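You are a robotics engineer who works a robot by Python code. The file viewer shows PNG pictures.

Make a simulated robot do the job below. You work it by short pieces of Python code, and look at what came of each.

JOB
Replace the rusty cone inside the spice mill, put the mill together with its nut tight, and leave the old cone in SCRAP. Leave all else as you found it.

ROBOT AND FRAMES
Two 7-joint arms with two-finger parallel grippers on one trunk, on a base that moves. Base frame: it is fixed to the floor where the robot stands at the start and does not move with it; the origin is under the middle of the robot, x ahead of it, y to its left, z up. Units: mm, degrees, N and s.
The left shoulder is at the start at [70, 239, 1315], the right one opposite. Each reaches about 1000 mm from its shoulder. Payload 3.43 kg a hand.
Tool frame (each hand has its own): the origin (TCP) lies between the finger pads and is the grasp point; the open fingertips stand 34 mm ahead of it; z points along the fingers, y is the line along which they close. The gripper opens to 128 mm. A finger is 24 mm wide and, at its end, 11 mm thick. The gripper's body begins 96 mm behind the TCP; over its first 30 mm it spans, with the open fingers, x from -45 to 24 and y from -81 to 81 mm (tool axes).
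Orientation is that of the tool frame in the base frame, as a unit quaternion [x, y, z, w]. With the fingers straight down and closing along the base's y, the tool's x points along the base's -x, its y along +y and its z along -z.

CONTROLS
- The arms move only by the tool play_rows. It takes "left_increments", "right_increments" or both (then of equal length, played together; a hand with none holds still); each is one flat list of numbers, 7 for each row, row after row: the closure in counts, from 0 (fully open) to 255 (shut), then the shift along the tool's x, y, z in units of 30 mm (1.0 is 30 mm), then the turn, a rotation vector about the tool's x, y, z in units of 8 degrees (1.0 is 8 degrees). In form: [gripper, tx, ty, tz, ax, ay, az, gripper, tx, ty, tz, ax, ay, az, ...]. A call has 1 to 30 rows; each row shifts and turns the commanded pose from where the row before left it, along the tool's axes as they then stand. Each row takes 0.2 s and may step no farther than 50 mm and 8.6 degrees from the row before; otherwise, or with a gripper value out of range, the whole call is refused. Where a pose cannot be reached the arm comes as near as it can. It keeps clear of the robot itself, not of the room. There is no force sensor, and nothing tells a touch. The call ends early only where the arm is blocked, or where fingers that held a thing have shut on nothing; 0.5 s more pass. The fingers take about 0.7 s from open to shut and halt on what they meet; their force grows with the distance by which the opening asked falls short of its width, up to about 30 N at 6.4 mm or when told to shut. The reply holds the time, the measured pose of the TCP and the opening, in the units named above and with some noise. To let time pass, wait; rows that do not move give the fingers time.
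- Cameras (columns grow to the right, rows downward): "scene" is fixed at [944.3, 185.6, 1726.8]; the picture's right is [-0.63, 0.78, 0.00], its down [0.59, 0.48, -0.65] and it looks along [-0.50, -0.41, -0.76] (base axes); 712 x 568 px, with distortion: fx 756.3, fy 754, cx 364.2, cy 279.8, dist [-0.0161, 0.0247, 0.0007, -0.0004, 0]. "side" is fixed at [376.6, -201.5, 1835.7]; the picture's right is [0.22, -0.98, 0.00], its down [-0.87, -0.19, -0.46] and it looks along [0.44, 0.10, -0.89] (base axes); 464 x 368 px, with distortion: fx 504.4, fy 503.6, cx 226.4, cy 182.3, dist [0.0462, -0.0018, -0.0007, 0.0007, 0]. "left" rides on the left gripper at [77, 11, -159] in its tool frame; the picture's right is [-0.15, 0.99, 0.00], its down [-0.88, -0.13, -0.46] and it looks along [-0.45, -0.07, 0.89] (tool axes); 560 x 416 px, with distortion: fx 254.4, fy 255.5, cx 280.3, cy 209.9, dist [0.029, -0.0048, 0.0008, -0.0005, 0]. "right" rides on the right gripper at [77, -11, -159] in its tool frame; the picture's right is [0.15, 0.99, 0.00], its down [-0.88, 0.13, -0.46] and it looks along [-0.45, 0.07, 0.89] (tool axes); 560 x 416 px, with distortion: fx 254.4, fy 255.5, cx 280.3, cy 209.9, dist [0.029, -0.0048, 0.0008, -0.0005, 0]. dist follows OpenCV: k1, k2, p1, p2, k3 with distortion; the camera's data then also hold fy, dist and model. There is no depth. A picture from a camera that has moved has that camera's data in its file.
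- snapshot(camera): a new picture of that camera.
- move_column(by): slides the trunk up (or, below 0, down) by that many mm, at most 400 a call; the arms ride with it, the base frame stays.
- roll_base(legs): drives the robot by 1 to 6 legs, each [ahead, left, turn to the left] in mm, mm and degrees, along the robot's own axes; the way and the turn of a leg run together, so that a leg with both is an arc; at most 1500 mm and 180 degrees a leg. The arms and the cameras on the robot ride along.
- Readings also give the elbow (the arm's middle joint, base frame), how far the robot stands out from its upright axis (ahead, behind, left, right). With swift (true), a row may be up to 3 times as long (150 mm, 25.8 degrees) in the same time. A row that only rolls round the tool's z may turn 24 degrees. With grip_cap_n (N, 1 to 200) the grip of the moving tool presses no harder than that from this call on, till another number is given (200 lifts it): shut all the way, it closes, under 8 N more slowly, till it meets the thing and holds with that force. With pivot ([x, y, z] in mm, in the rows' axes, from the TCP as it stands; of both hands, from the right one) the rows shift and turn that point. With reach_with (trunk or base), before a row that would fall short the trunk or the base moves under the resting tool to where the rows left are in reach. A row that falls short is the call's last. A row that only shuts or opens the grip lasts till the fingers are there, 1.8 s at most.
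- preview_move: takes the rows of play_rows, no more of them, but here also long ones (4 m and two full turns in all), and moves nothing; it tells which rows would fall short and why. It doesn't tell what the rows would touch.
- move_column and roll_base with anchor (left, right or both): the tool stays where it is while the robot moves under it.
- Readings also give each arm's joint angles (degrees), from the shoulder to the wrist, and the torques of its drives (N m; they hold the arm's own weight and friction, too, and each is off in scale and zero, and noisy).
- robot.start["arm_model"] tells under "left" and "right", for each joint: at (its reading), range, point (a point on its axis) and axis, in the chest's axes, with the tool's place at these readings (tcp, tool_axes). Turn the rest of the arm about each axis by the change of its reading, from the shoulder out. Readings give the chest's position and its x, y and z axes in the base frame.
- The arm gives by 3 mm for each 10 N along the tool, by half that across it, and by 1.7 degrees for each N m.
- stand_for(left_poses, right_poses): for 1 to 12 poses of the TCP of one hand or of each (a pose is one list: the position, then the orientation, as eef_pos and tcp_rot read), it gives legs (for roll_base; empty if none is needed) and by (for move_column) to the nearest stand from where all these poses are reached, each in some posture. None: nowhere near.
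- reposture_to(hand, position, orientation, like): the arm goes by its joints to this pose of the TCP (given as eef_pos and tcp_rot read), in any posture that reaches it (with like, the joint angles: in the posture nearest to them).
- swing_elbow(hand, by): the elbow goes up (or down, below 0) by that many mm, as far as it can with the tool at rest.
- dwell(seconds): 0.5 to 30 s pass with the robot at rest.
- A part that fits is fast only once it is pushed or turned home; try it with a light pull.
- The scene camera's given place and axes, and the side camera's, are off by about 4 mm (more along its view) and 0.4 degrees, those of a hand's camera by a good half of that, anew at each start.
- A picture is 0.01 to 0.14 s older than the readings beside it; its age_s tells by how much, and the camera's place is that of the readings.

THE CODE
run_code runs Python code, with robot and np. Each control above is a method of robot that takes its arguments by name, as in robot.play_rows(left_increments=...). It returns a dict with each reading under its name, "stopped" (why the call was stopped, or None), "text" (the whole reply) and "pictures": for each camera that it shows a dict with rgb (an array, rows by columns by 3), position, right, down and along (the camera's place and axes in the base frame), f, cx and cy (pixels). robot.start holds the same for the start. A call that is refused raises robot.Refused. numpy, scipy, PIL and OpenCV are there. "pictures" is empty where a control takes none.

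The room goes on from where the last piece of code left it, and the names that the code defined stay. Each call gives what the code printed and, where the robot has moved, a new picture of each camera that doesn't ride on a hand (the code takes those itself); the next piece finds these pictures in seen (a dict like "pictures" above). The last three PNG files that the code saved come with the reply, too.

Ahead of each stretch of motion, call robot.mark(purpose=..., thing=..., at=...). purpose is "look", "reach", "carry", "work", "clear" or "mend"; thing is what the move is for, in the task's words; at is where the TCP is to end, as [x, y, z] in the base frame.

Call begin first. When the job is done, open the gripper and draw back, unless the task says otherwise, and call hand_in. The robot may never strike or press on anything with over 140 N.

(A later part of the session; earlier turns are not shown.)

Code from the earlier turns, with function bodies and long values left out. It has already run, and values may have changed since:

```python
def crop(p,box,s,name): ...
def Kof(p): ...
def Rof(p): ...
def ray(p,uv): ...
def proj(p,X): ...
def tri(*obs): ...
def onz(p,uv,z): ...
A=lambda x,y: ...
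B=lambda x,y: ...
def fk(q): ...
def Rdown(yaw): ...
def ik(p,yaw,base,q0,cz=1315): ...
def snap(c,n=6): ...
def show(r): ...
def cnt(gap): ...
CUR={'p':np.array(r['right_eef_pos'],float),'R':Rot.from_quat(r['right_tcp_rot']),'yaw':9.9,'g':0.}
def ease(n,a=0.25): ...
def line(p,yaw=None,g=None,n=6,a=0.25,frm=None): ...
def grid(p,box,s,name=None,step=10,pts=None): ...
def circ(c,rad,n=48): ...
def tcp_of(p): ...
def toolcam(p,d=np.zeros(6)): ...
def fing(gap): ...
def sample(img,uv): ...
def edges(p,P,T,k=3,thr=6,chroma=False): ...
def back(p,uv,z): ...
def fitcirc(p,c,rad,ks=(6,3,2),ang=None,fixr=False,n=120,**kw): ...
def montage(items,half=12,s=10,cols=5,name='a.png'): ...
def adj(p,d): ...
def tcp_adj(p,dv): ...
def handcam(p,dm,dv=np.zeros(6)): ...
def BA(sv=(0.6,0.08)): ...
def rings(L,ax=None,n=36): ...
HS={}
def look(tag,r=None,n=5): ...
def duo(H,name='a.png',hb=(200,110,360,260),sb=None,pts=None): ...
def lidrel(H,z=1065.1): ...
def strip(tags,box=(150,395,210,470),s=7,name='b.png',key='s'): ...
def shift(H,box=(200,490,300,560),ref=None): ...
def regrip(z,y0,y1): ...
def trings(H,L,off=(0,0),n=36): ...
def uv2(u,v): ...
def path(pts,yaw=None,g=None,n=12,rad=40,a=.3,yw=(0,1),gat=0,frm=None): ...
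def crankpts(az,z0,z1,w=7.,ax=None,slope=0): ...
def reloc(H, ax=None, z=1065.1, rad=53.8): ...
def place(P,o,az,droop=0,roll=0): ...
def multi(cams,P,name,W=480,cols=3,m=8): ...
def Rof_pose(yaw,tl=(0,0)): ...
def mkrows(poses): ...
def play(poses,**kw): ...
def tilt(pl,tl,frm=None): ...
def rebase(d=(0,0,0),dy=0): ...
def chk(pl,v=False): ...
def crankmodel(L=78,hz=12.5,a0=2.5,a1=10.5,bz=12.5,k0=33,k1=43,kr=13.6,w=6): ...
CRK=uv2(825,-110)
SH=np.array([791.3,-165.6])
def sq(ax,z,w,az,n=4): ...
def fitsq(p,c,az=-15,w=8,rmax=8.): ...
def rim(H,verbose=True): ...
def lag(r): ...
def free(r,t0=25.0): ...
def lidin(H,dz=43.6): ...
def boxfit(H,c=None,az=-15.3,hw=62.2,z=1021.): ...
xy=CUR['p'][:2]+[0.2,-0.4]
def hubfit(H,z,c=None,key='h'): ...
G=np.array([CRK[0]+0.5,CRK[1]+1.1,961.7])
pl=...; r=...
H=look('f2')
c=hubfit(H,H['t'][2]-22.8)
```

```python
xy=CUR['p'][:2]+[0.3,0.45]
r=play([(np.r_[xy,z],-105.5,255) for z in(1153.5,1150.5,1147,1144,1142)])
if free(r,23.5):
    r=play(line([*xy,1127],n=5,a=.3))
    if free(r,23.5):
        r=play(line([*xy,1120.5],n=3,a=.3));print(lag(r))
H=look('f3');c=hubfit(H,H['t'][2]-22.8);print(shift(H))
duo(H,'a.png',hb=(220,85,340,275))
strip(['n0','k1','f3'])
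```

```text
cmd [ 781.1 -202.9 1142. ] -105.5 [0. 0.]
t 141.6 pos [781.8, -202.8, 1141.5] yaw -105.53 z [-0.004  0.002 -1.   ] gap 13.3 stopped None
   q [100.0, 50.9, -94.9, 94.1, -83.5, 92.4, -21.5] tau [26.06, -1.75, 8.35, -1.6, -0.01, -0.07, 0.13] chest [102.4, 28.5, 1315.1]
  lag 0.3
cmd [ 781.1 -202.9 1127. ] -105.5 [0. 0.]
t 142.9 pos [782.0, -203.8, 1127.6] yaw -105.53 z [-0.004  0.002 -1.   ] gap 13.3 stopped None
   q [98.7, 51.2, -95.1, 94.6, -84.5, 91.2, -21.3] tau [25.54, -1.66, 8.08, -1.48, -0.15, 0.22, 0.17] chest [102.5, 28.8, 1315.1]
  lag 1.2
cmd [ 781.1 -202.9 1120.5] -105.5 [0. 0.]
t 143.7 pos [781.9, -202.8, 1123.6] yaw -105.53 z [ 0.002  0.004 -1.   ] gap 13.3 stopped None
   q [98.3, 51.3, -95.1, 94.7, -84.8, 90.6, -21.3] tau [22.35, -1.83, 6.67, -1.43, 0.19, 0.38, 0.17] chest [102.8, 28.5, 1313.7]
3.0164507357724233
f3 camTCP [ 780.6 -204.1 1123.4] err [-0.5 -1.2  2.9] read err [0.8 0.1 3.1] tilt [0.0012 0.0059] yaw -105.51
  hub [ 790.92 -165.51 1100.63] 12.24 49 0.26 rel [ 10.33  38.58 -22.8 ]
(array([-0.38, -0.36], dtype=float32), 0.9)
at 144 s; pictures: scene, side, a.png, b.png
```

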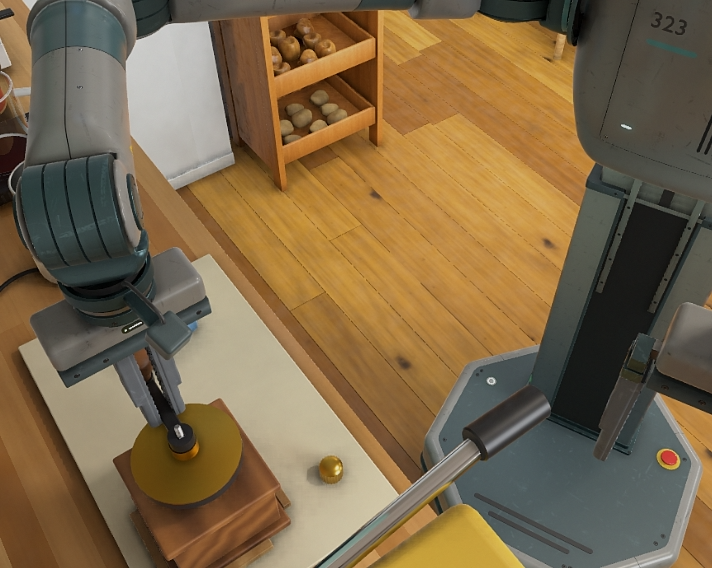

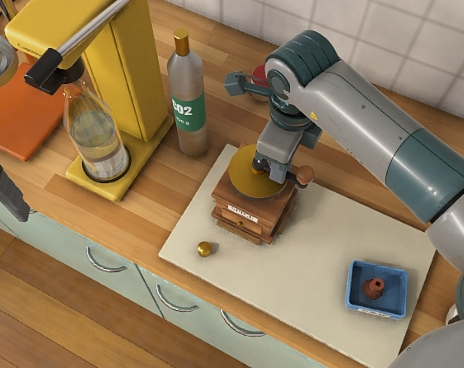

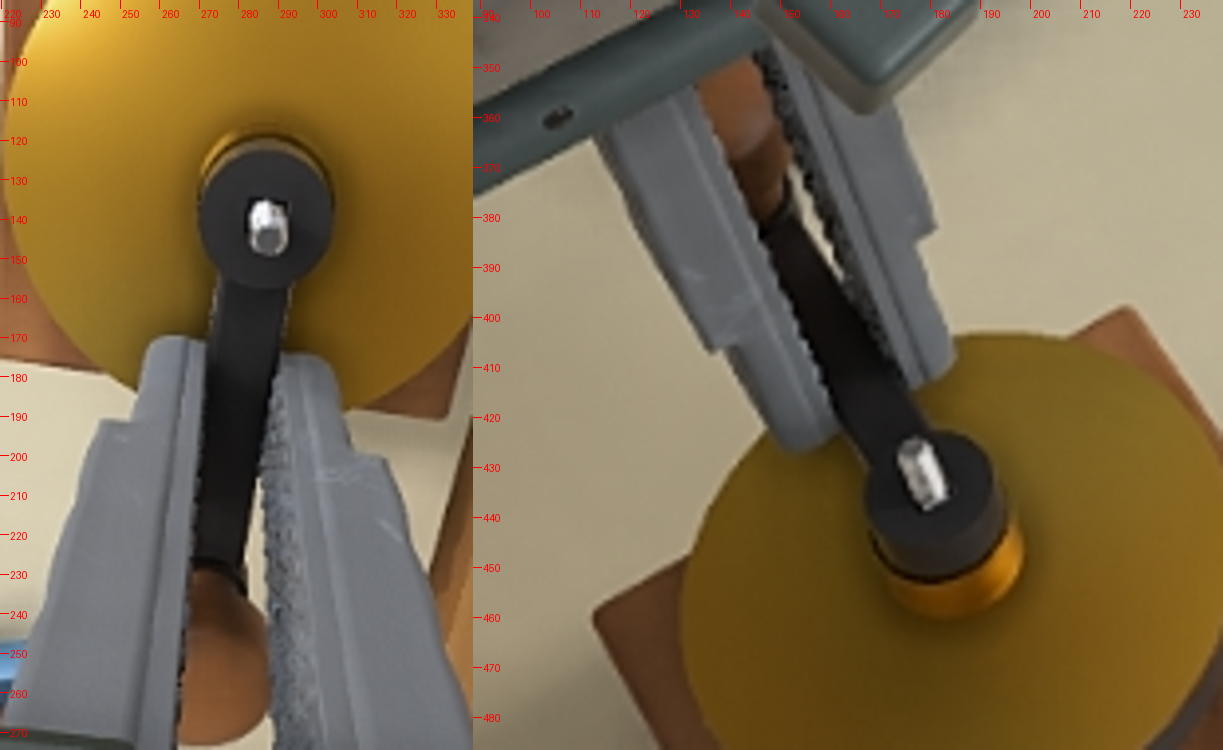

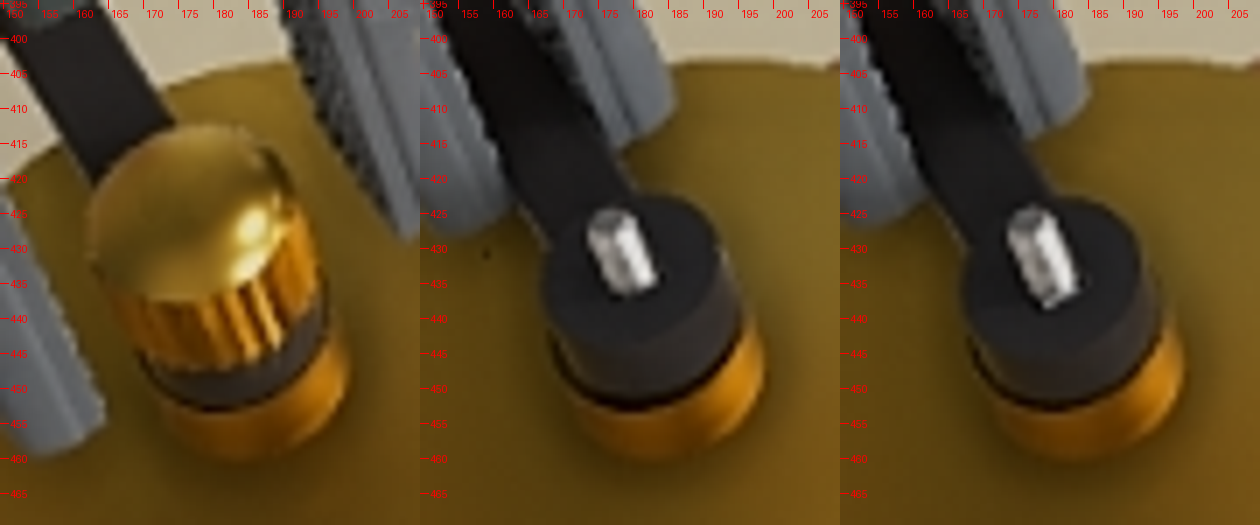

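```python
robot.mark(purpose='clear',thing='crank of the spice mill',at=[float(xy[0]),float(xy[1]),1123])
r=play([(np.r_[xy,1122.5],-105.5,255),(np.r_[xy,1122.5],-105.5,cnt(40))])
NP=np.array([674.6,-91.5])
robot.mark(purpose='reach',thing='nut of the spice mill',at=[float(NP[0]),float(NP[1]),964])
pl=path([[*xy,1176],[*NP,1170],[*NP,990]],-15,n=16,rad=[22,85],yw=(.12,.82));chk(pl,True)
r=play(pl)
H=look('g0')
def nutfit(H,z,c=None):
    c=H['t'][:2] if c is None else c
    c,rad,E,e=fitcirc(H['h'],[*c,z],12.8,ks=(2.5,1.2),n=72,thr=6);print('  nut top',c.round(2),round(rad,2),len(E),round(e,2),'rel',(c-H['t']).round(2),'tool',(H['R'].T@(c-H['t'])).round(2));return c
for k,dz in(('n1',18.5),('n3',18.5),('n4',18.5),('p0',25.5)):nutfit(HS[k],HS[k]['t'][2]-dz)
c=nutfit(H,H['t'][2]-(990-944))
duo(H,'a.png',pts=np.vstack([circ(c,12.8,24),circ(c-[0,0,18],13,24)]))
strip(['p1','g0'],(115,340,215,470),7)
```

```text
cmd [ 781.1 -202.9 1122.5] -105.5 [0. 0.]
t 144.5 pos [779.8, -202.8, 1121.2] yaw -105.53 z [ 0.0044  0.0008 -1.    ] gap 39.9 stopped None
   q [98.3, 51.4, -95.2, 95.3, -85.2, 90.5, -20.8] tau [26.65, -2.03, 8.44, -1.3, 0.08, 0.14, 0.18] chest [102.2, 29.3, 1315.3]
16 rows; max step 31.2 8.1
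[ 781. -203. 1126.] -106 175
[ 781. -203. 1136.] -105 175
[ 781. -203. 1152.] -97 175
[ 776. -197. 1172.] -89 175
[ 756. -177. 1175.] -81 175
[ 734. -154. 1173.] -73 175
[ 713. -132. 1170.] -64 175
[ 694. -111. 1157.] -56 175
[ 681.  -98. 1133.] -48 175
[ 675.  -92. 1102.] -40 175
[ 675.  -92. 1071.] -32 175
[ 675.  -92. 1042.] -24 175
[ 675.  -92. 1019.] -16 175
[ 675.  -92. 1003.] -15 175
[675. -92. 993.] -15 175
[675. -92. 990.] -15 175
cmd [674.6 -91.5 990. ] -15.0 [0. 0.]
t 148.0 pos [673.4, -91.8, 990.3] yaw -14.82 z [-0.0022 -0.0017 -1.    ] gap 39.9 stopped None
   q [85.8, 44.6, -98.3, 113.4, -97.4, 81.0, -85.7] tau [24.83, 0.99, 7.58, 0.14, 0.05, -0.05, 0.2] chest [102.2, 29.7, 1315.0]
g0 camTCP [674.2 -92.7 990.2] err [-0.4 -1.2  0.2] read err [-1.2 -0.3  0.3] tilt [-0.0011 -0.0012] yaw -14.76
  nut top [ 792.99 -165.4  1116.78] 12.75 59 0.25 rel [  0.37   0.01 -18.5 ] tool [-0.14 -0.44 18.5 ]
  nut top [ 791.16 -166.41 1117.84] 13.05 63 0.2 rel [  0.    -0.43 -18.5 ] tool [-0.39  0.07 18.5 ]
  nut top [ 792.38 -165.85 1119.13] 13.11 62 0.19 rel [  0.21   0.35 -18.5 ] tool [-0.37  0.15 18.5 ]
  nut top [675.13 -91.26 947.19] 13.2 57 0.2 rel [  0.02   0.14 -25.5 ] tool [-0.03  0.09 25.5 ]
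  nut top [673.62 -91.82 944.23] 12.89 59 0.26 rel [ -0.57   0.86 -46.  ] tool [ 0.74  0.75 46.  ]
at 148 s; pictures: scene, side, a.png, b.png
```

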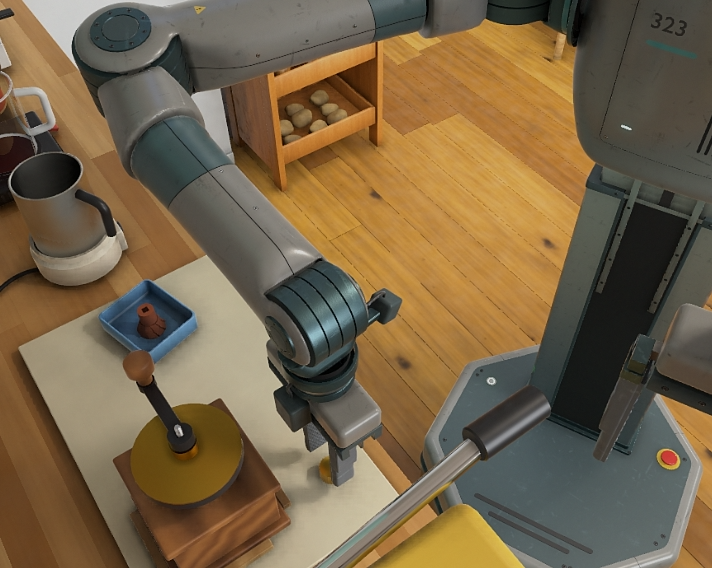

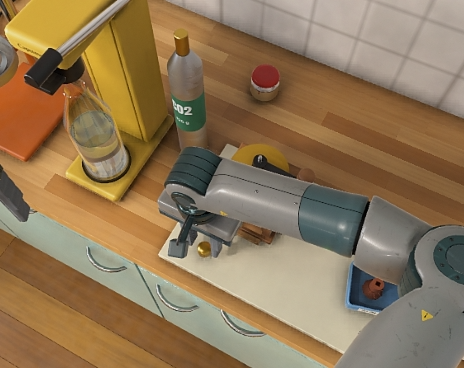

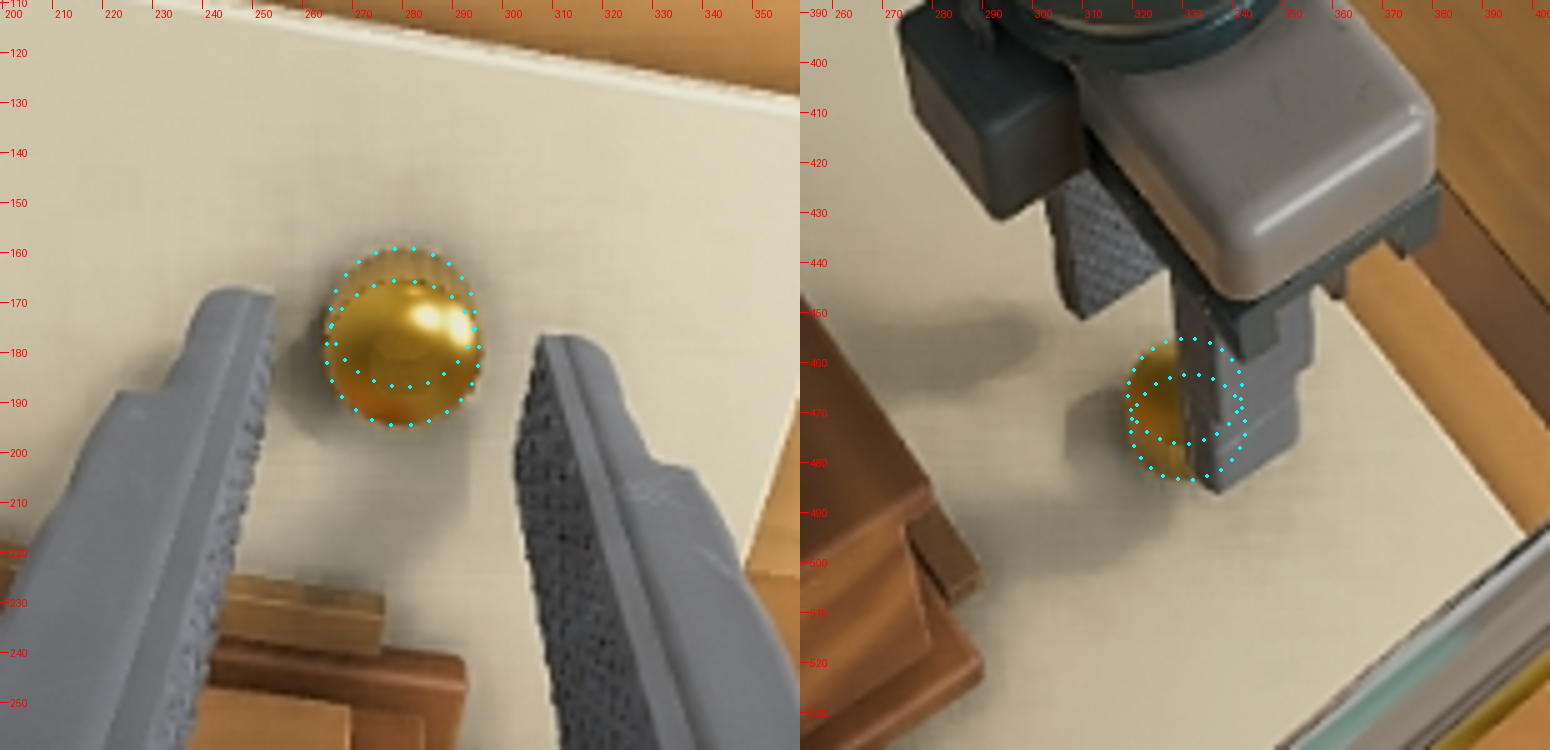

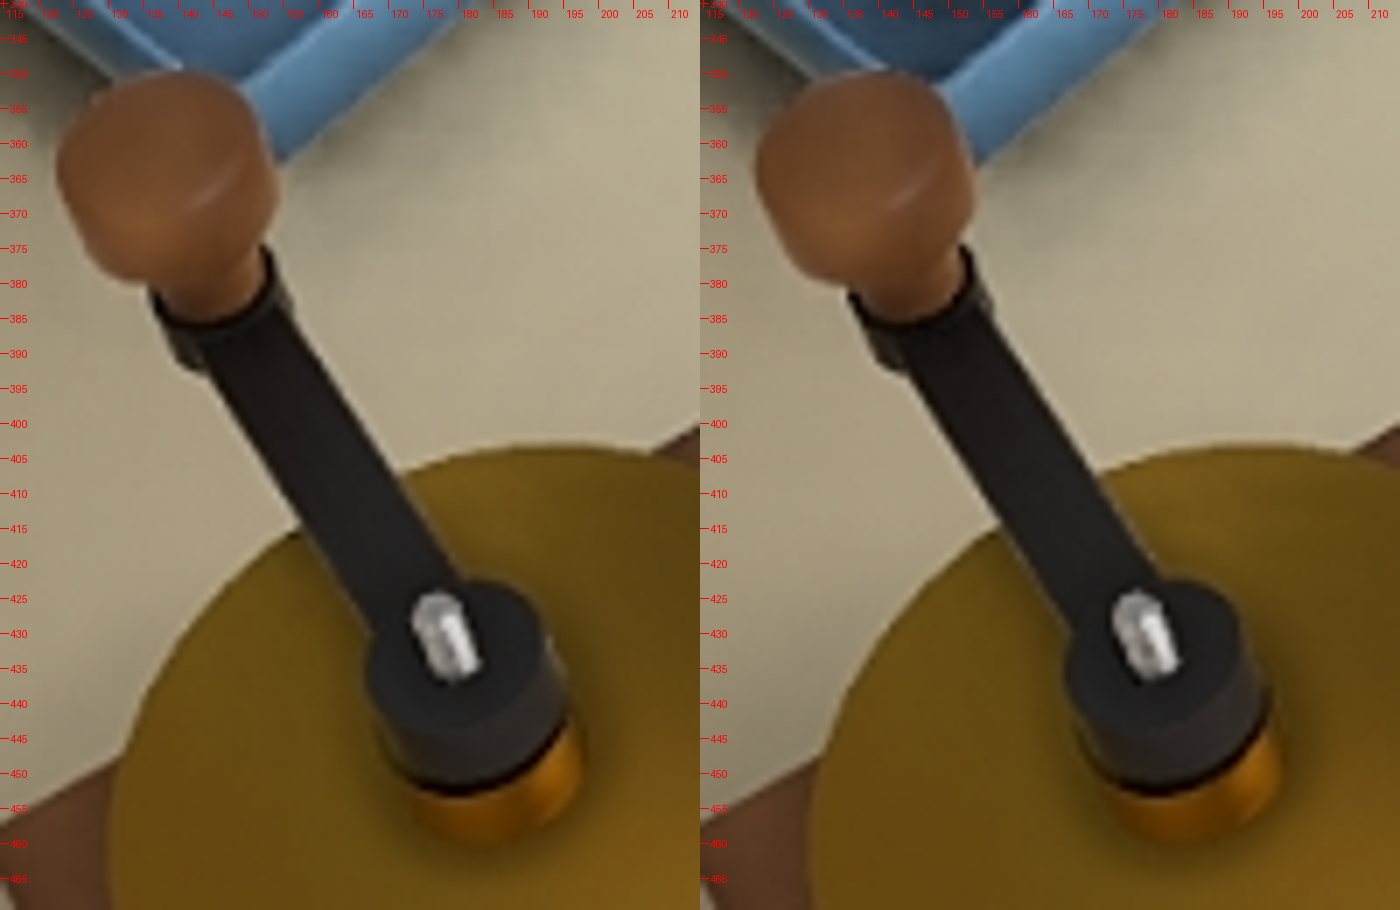

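```python
G=np.array([NP[0]-0.8,NP[1]+0.9,963.3])
r=play(line(G,n=4,a=.4)+[(G,-15,CUR['g']),(G,-15,255)])
H=look('g1');nutfit(H,H['t'][2]-19.3)
robot.mark(purpose='carry',thing='nut of the spice mill',at=[791.3,-165.6,1140])
if 23<r['right_finger_gap']<28:
    pl=path([[G[0],G[1],1170],[791.2,-165.6,1170],[791.2,-165.6,1158]],38,n=15,rad=[75,11],yw=(.3,.95));chk(pl)
    r=play(pl)
H=look('g2');c=nutfit(H,H['t'][2]-19.3);lidrel(H)
for k in('n7','n12','n14','n15','n16','g2'):print(k,boxfit(HS[k]))
duo(H,'a.png',pts=rings([(1158-19.3,13),(1158-37.3,13)],[791.3,-165.9],24))
```

```text
cmd [673.8 -90.6 963.3] -15 [0. 0.]
t 149.7 pos [673.5, -90.4, 963.2] yaw -14.93 z [-0.0042 -0.0015 -1.    ] gap 26.0 stopped None
   q [83.9, 43.8, -100.2, 112.2, -99.7, 78.5, -85.5] tau [25.76, 0.15, 7.95, 0.05, 0.08, 0.04, 0.16] chest [102.1, 29.8, 1315.8]
g1 camTCP [674.3 -90.3 962.1] err [ 0.5  0.3 -1.2] read err [-0.3  0.2 -0.1] tilt [-0.0046 -0.0021] yaw -14.83
  nut top [674.99 -90.93 942.77] 12.71 50 0.21 rel [  0.66  -0.62 -19.3 ] tool [-0.87 -0.37 19.3 ]
15 rows; max step 30.9 5.4
cmd [ 791.2 -165.6 1158. ] 38.0 [0. 0.]
t 153.2 pos [790.0, -166.4, 1158.4] yaw 38.07 z [ 0.0031  0.0032 -1.    ] gap 26.0 stopped None
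   q [98.6, 46.5, -90.6, 91.8, -84.1, 95.1, -162.5] tau [27.16, -1.69, 8.6, -1.59, 0.18, -0.06, 0.12] chest [102.4, 29.4, 1315.1]
g2 camTCP [ 791.9 -166.9 1157.9] err [ 0.7 -1.3 -0.1] read err [-1.2 -0.8  0.4] tilt [0.002  0.0033] yaw 38.14
  nut top [ 792.56 -166.3  1138.59] 13.07 61 0.22 rel [  0.67   0.57 -19.3 ] tool [-0.81  0.01 19.3 ]
  lid [ 794.13 -165.25 1065.1 ] 54.13 56 0.29 rel [  2.25   1.62 -92.79]
n7 (array([ 792.16, -165.98,  -14.4 ]), array([-0.47, -0.95]), [(0, 23), (1, 20), (2, 34), (3, 47)])
n12 (array([ 791.22, -165.42,  -14.5 ]), array([-0.3 , -0.69]), [(0, 22), (1, 18), (2, 39), (3, 47)])
n14 (array([ 792.02, -165.82,  -14.42]), array([-0.1 , -0.38]), [(0, 16), (1, 20), (2, 34), (3, 47)])
n15 (array([ 791.25, -164.87,  -14.37]), array([-0.56, -0.61]), [(0, 21), (1, 16), (2, 41), (3, 46)])
n16 (array([ 792.09, -166.51,  -14.1 ]), array([ 0.83, -1.14]), [(0, 23), (1, 10), (2, 50), (3, 46)])
g2 (array([ 792.23, -167.09,  -14.38]), array([ 0.34, -0.22]), [(0, 24), (1, 10), (2, 42), (3, 47)])
at 153 s; pictures: scene, side, a.png
```

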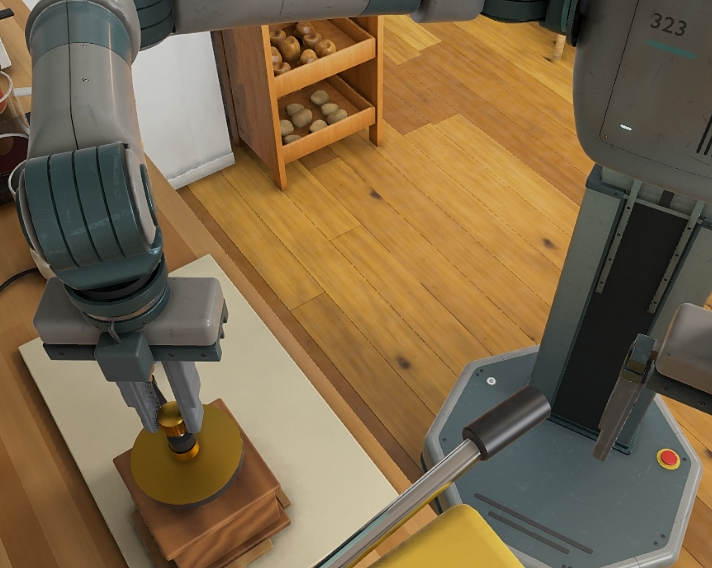

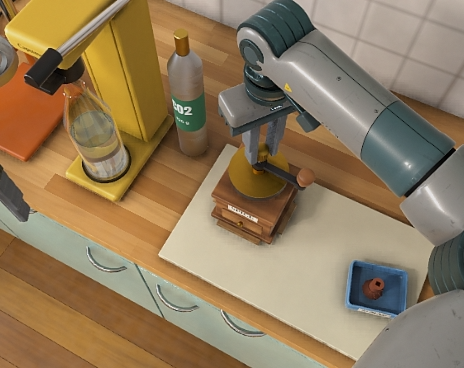

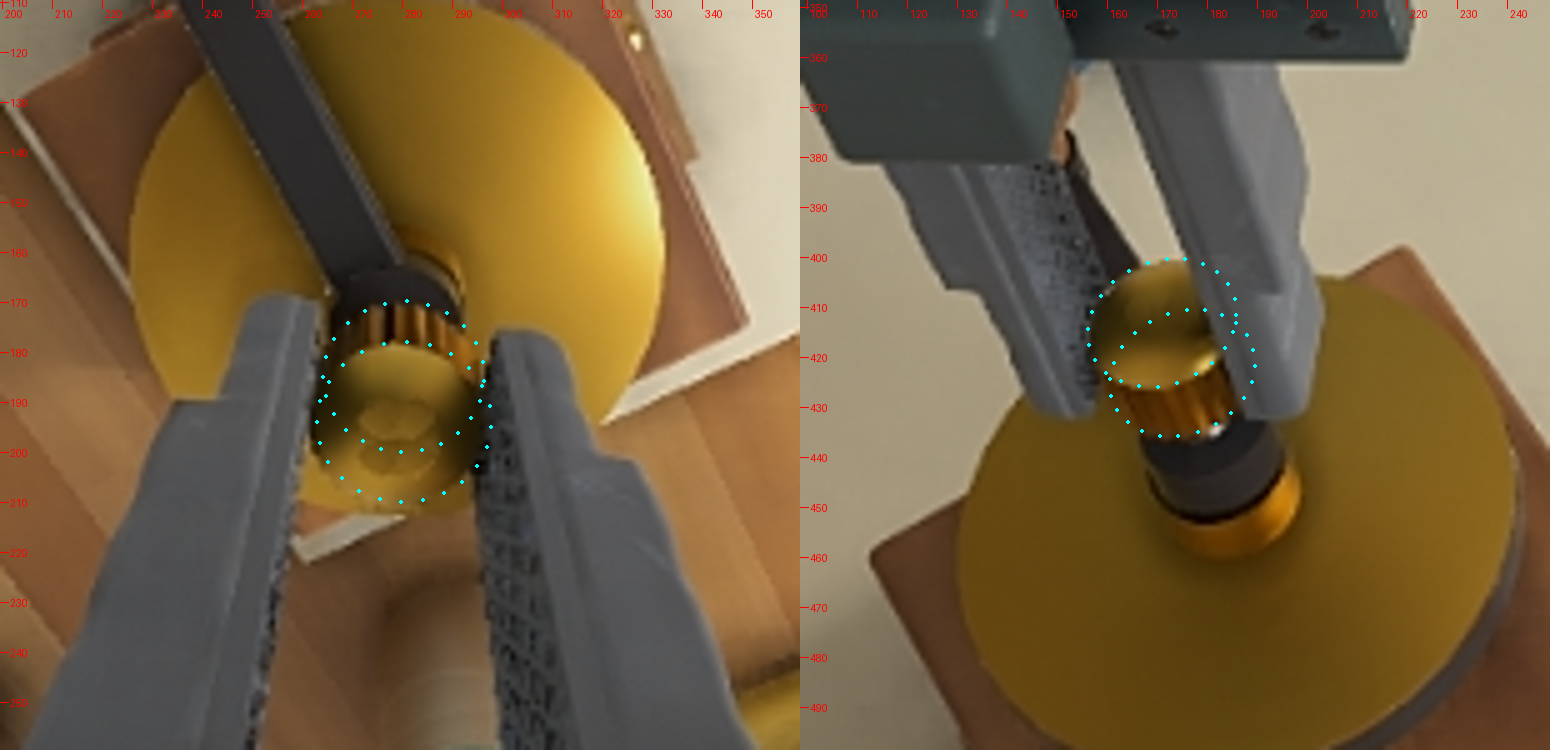

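```python
xy=CUR['p'][:2]+[0.3,0.1]
r=play([(np.r_[xy,z],38,255) for z in(1156.5,1153.5,1150,1147,1145)])
if free(r):
    r=play(line([*xy,1138],n=3,a=.3));print(lag(r))
H=look('g3');c=nutfit(H,H['t'][2]-19.3);print(shift(H));duo(H,'a.png')
strip(['n12','n15','g3'])
```

```text
cmd [ 791.5 -165.5 1145. ] 38 [0. 0.]
t 154.7 pos [790.5, -164.7, 1145.7] yaw 38.03 z [ 0.0038  0.0013 -1.    ] gap 26.0 stopped None
   q [97.5, 46.6, -90.8, 92.2, -84.9, 94.1, -162.3] tau [27.41, -1.23, 8.14, -1.41, -0.03, -0.02, 0.16] chest [102.5, 29.5, 1315.1]
  lag 0.7
cmd [ 791.5 -165.5 1138. ] 38.0 [0. 0.]
t 155.5 pos [789.4, -166.3, 1140.7] yaw 38.17 z [ 0.0019  0.0007 -1.    ] gap 26.0 stopped None
   q [97.1, 46.5, -91.0, 92.0, -85.2, 93.8, -162.5] tau [24.73, -2.57, 7.25, -1.74, -0.2, -0.61, 0.08] chest [101.8, 30.1, 1312.8]
3.093212131674136
g3 camTCP [ 793.  -166.  1141.5] err [ 1.5 -0.5  3.5] read err [-2.1 -0.8  2.7] tilt [0.0009 0.0007] yaw 38.12
  nut top [ 793.68 -165.46 1122.19] 13.07 61 0.22 rel [  0.65   0.54 -19.3 ] tool [-0.82  0.03 19.3 ]
(array([-0.3 , -0.26], dtype=float32), 0.91)
at 155 s; pictures: scene, side, a.png, b.png
```

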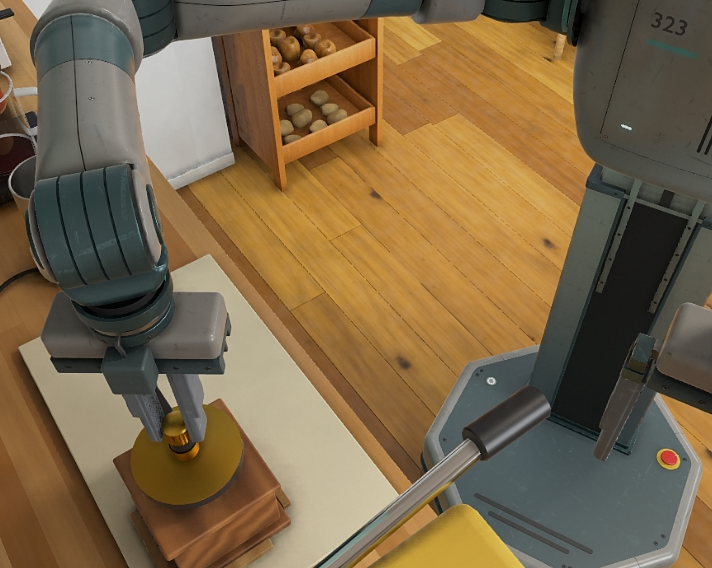

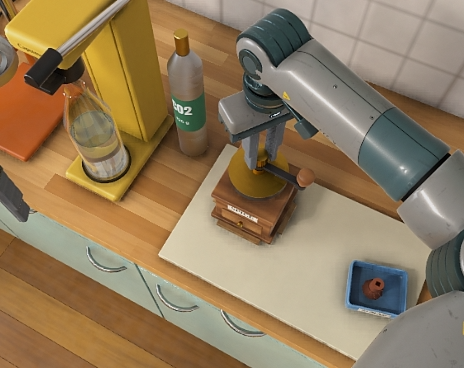

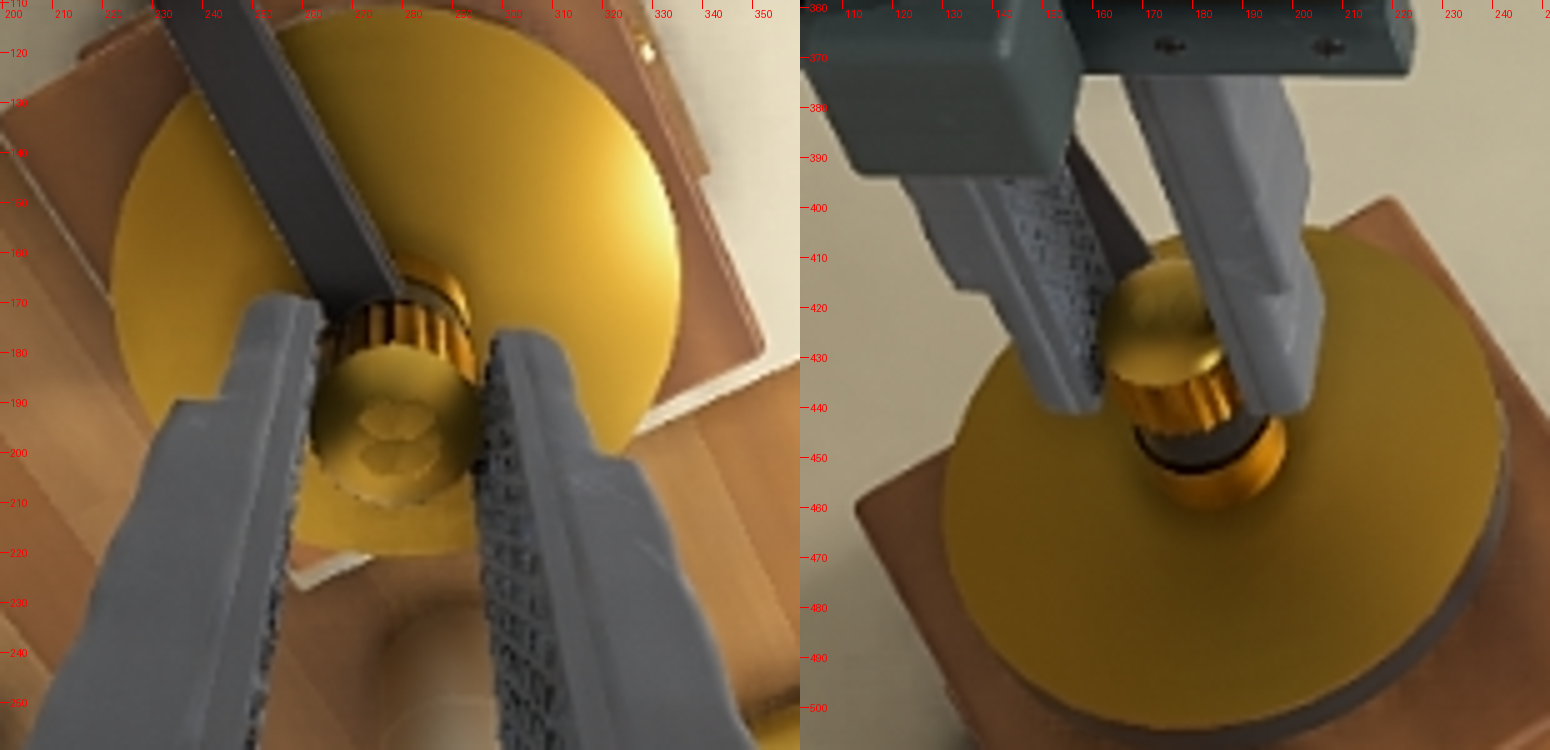

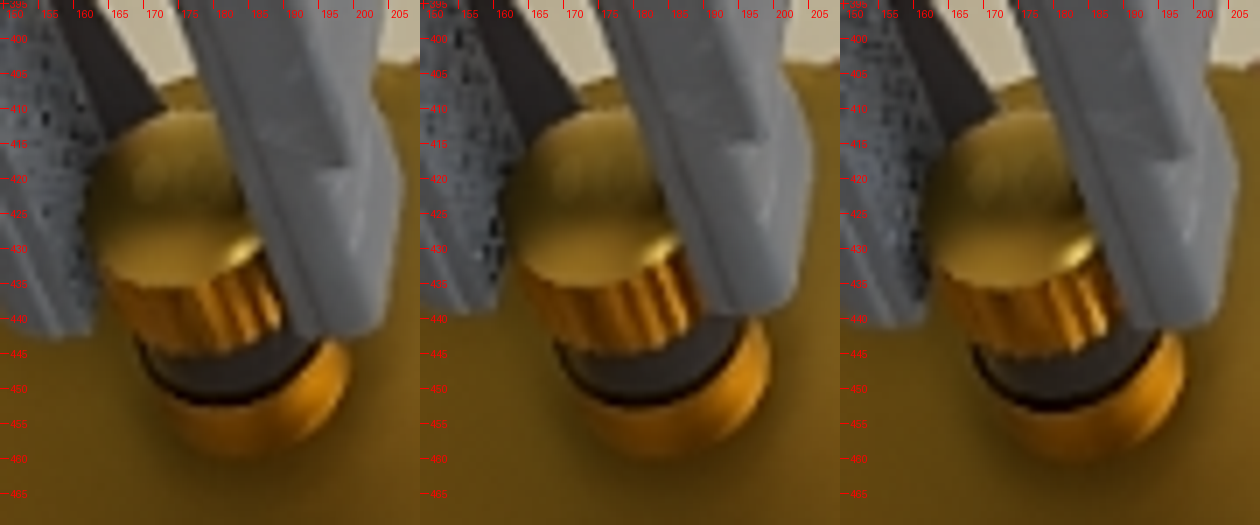

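```python
robot.mark(purpose='work',thing='nut of the spice mill',at=[791.3,-165.6,1136])
r=play(line([791.4,-165.5,1138.0],-285,n=20,a=.17));print(lag(r))
H=look('g4');c=nutfit(H,H['t'][2]-19.3);print(shift(H));duo(H,'a.png')
strip(['n9','n11','n13','g4'],s=6)
```

```text
cmd [ 791.4 -165.5 1138. ] -285.0 [0. 0.]
t 159.9 pos [791.8, -165.4, 1139.2] yaw 75.3 z [-0.0012  0.0016 -1.    ] gap 26.0 stopped None
   q [104.4, 45.9, -102.5, 92.0, -80.3, 87.5, 159.5] tau [25.82, -3.42, 7.46, -1.21, 0.62, -0.26, 0.21] chest [102.8, 28.6, 1313.8]
1.2207539347464262
g4 camTCP [ 790.8 -166.1 1139.2] err [-0.6 -0.6  1.2] read err [0.4 0.1 1.2] tilt [-0.001  -0.0006] yaw 75.39
  nut top [ 791.23 -165.71 1119.94] 12.78 61 0.26 rel [  0.4    0.41 -19.3 ] tool [-0.51 -0.3  19.3 ]
(array([-0.28, -0.23], dtype=float32), 0.91)
at 160 s; pictures: scene, side, a.png, b.png
```

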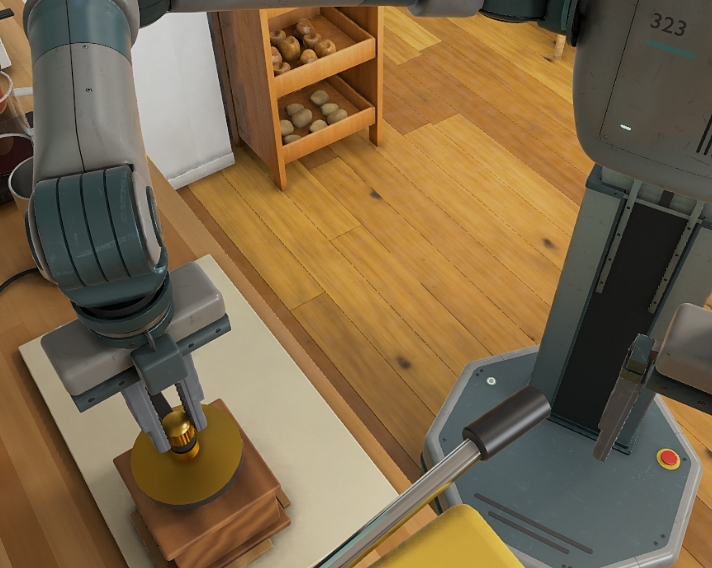

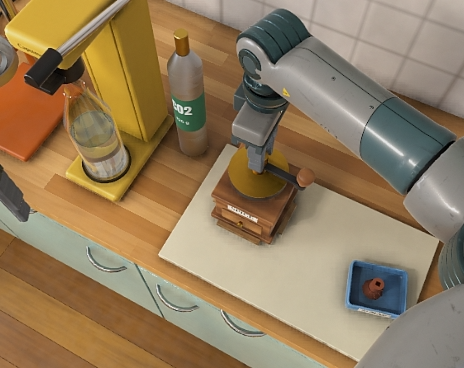

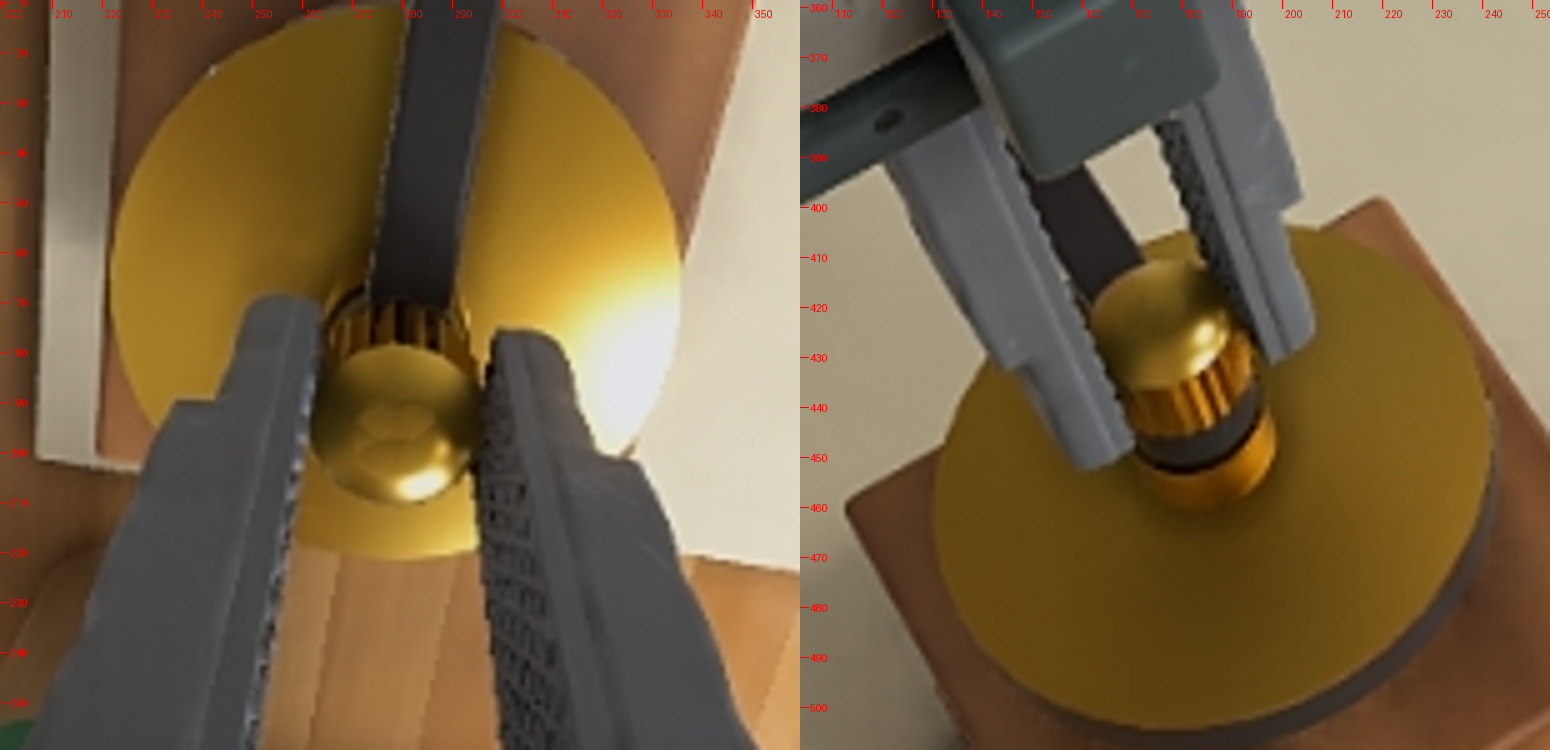

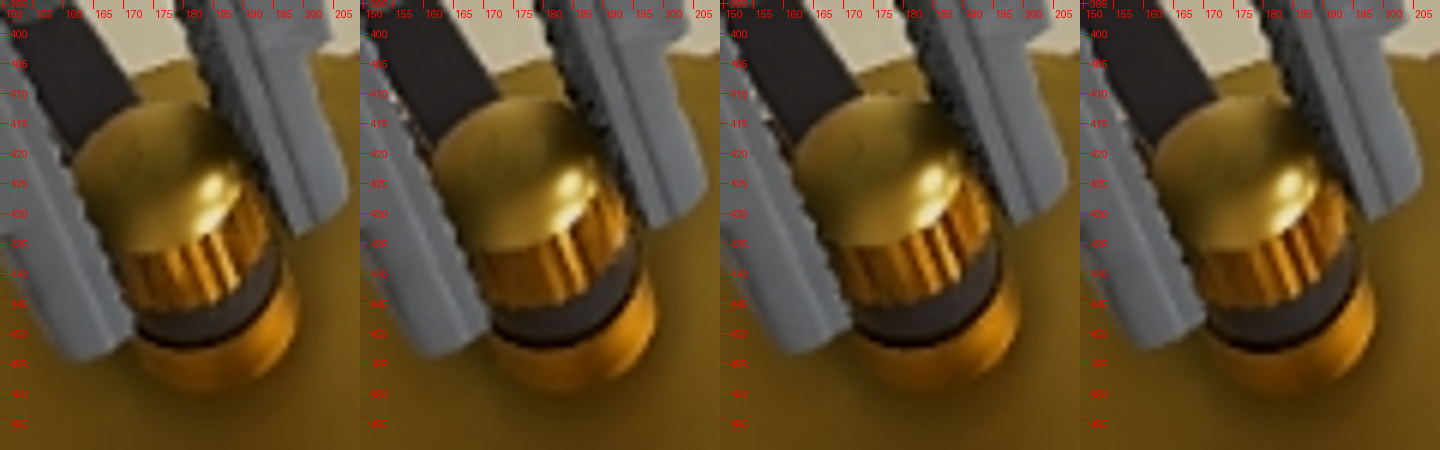

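```python
def regrip(z,y0,y1):
    p=np.array([CUR['p'][0],CUR['p'][1],z]);n=int(np.ceil(abs(y1-y0)/19.5))
    return play([(p,y0,255),(p,y0,cnt(38))][(1 if abs(z-CUR['p'][2])<.01 else 0):]+line(p,y1,cnt(38),n=n,a=.15,frm=(p,y0,cnt(38)))+[(p,y1,cnt(38)),(p,y1,255)])
regrip(1138.0,-285,38)
H=look('g5')
r=play(line(CUR['p']+[0,0,-1.0],-285,n=18,a=.15));print(lag(r))
H=look('g6');print(shift(H));duo(H,'a.png')
strip(['n1','n5','n9','g6'],s=6)
```

```text
cmd [ 791.4 -165.5 1138. ] 38 [0. 0.]
t 164.8 pos [791.8, -165.1, 1138.2] yaw 38.17 z [-0.0019 -0.0007 -1.    ] gap 25.7 stopped None
   q [96.6, 46.4, -90.5, 91.9, -85.5, 94.1, -162.7] tau [27.65, -1.75, 8.22, -2.27, -0.39, -0.07, 0.17] chest [102.8, 28.9, 1314.3]
g5 camTCP [ 793.3 -166.7 1139.3] err [ 1.9 -1.2  1.3] read err [0.4 0.4 0.2] tilt [-0.0027 -0.0028] yaw 38.29
cmd [ 791.4 -165.5 1137. ] -285.0 [0. 0.]
t 168.9 pos [791.5, -164.4, 1136.4] yaw 75.05 z [-0.0004 -0.0028 -1.    ] gap 25.7 stopped None
   q [104.6, 45.8, -103.1, 92.1, -80.3, 87.1, 159.9] tau [27.0, -4.04, 7.76, -1.55, 0.67, 0.06, 0.21] chest [103.4, 28.0, 1313.4]
0.04733880175035665
g6 camTCP [ 792.3 -166.2 1137.7] err [ 0.9 -0.7  0.7] read err [ 0.1  1.1 -0.6] tilt [-0.0003 -0.0039] yaw 74.96
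(array([-0.35, -0.23], dtype=float32), 0.91)
at 169 s; pictures: scene, side, a.png, b.png
```

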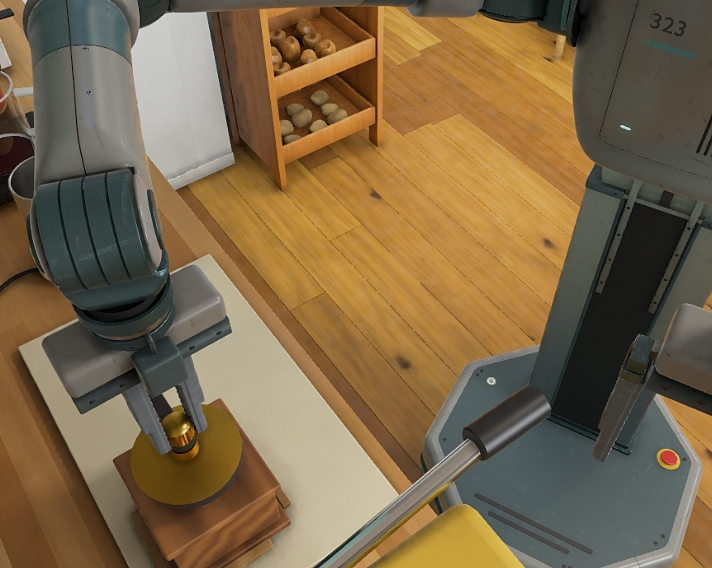

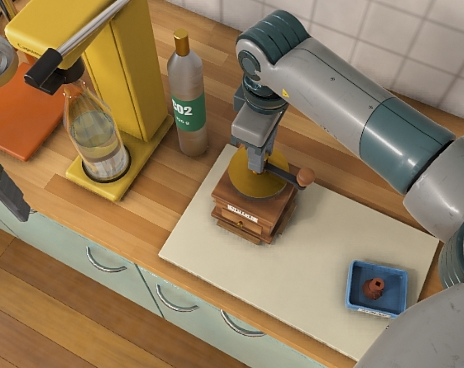

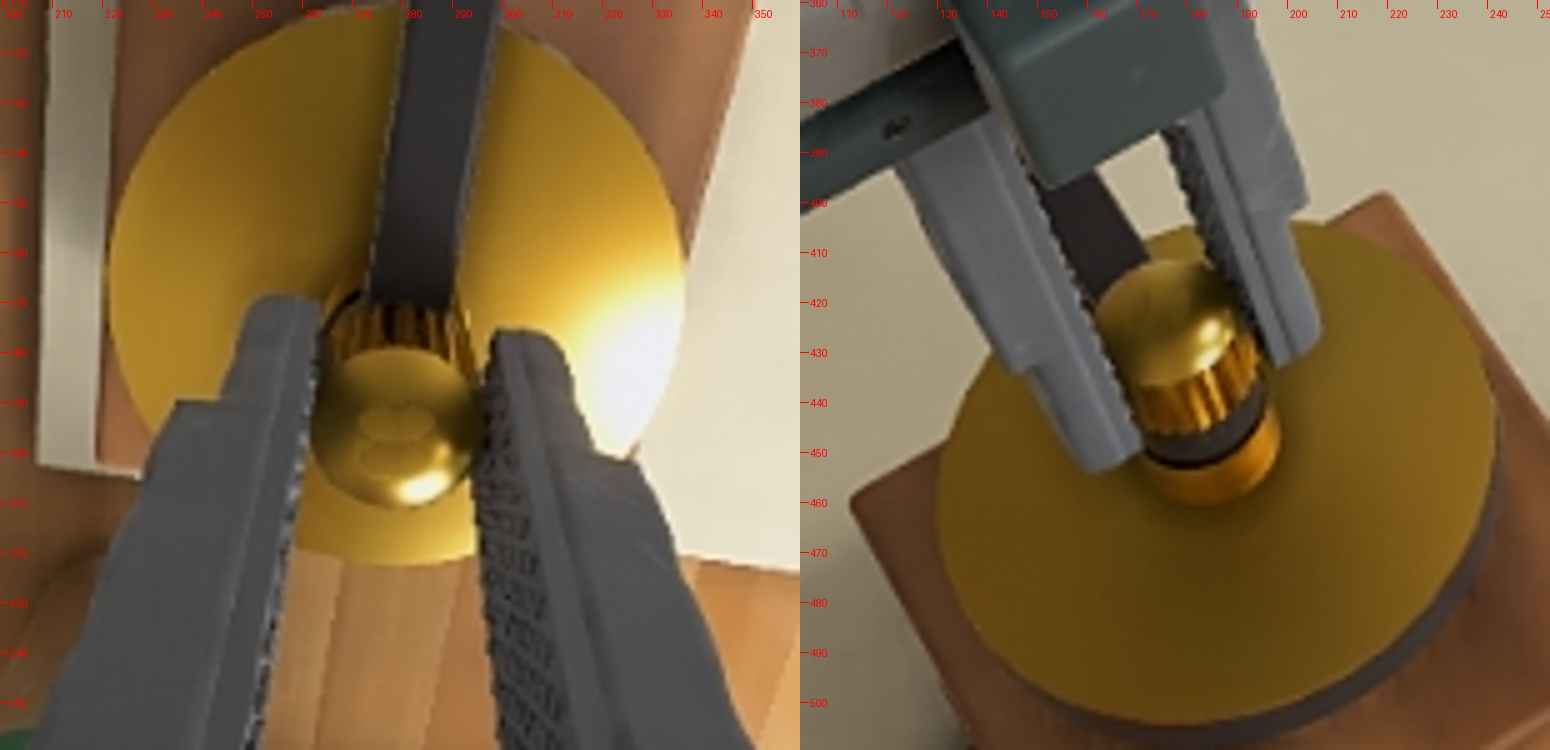

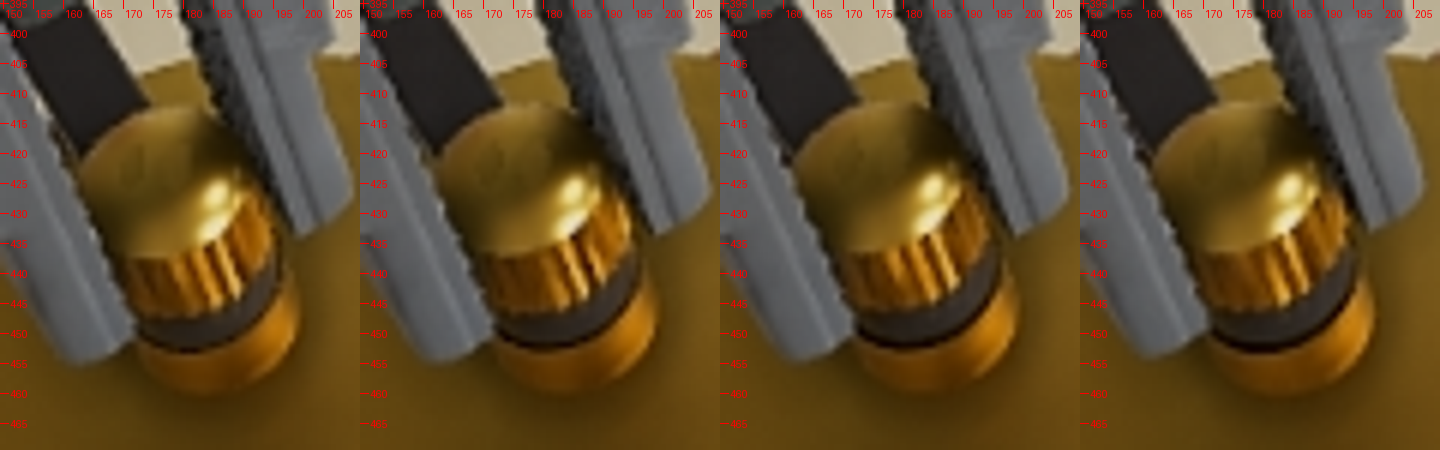

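```python
regrip(1137.0,-285,38)
H=look('g7')
r=play(line(CUR['p']+[0,0,-0.9],-285,n=19,a=.2));print(lag(r))
H=look('g8');print(shift(H));duo(H,'a.png')
strip(['n1','n5','g6','g8'],s=6)
```

```text
cmd [ 791.4 -165.5 1137. ] 38 [0. 0.]
t 173.8 pos [791.4, -164.1, 1135.9] yaw 38.28 z [-0.0007  0.0019 -1.    ] gap 25.4 stopped None
   q [96.7, 46.5, -90.8, 91.9, -85.4, 93.8, -162.8] tau [27.46, -0.82, 8.64, -1.44, -0.2, -0.07, 0.21] chest [102.9, 28.4, 1313.3]
g7 camTCP [ 791.9 -165.7 1138.1] err [ 0.5 -0.2  1.1] read err [ 0.   1.4 -1.1] tilt [-0.0018 -0.0013] yaw 38.2
cmd [ 791.4 -165.5 1136.1] -285.0 [0. 0.]
t 178.1 pos [792.2, -166.0, 1135.9] yaw 75.05 z [-0.0016 -0.0012 -1.    ] gap 25.4 stopped None
   q [103.7, 45.9, -102.0, 91.8, -80.7, 87.7, 159.7] tau [25.4, -2.98, 6.99, -2.0, 0.28, 0.04, 0.21] chest [102.0, 28.4, 1314.0]
-0.4046741855029268
g8 camTCP [ 792.9 -166.2 1135.5] err [ 1.5 -0.7 -0.6] read err [ 0.8 -0.5 -0.2] tilt [-0.0019 -0.0025] yaw 75.1
(array([-0.33, -0.28], dtype=float32), 0.9)
at 178 s; pictures: scene, side, a.png, b.png
```

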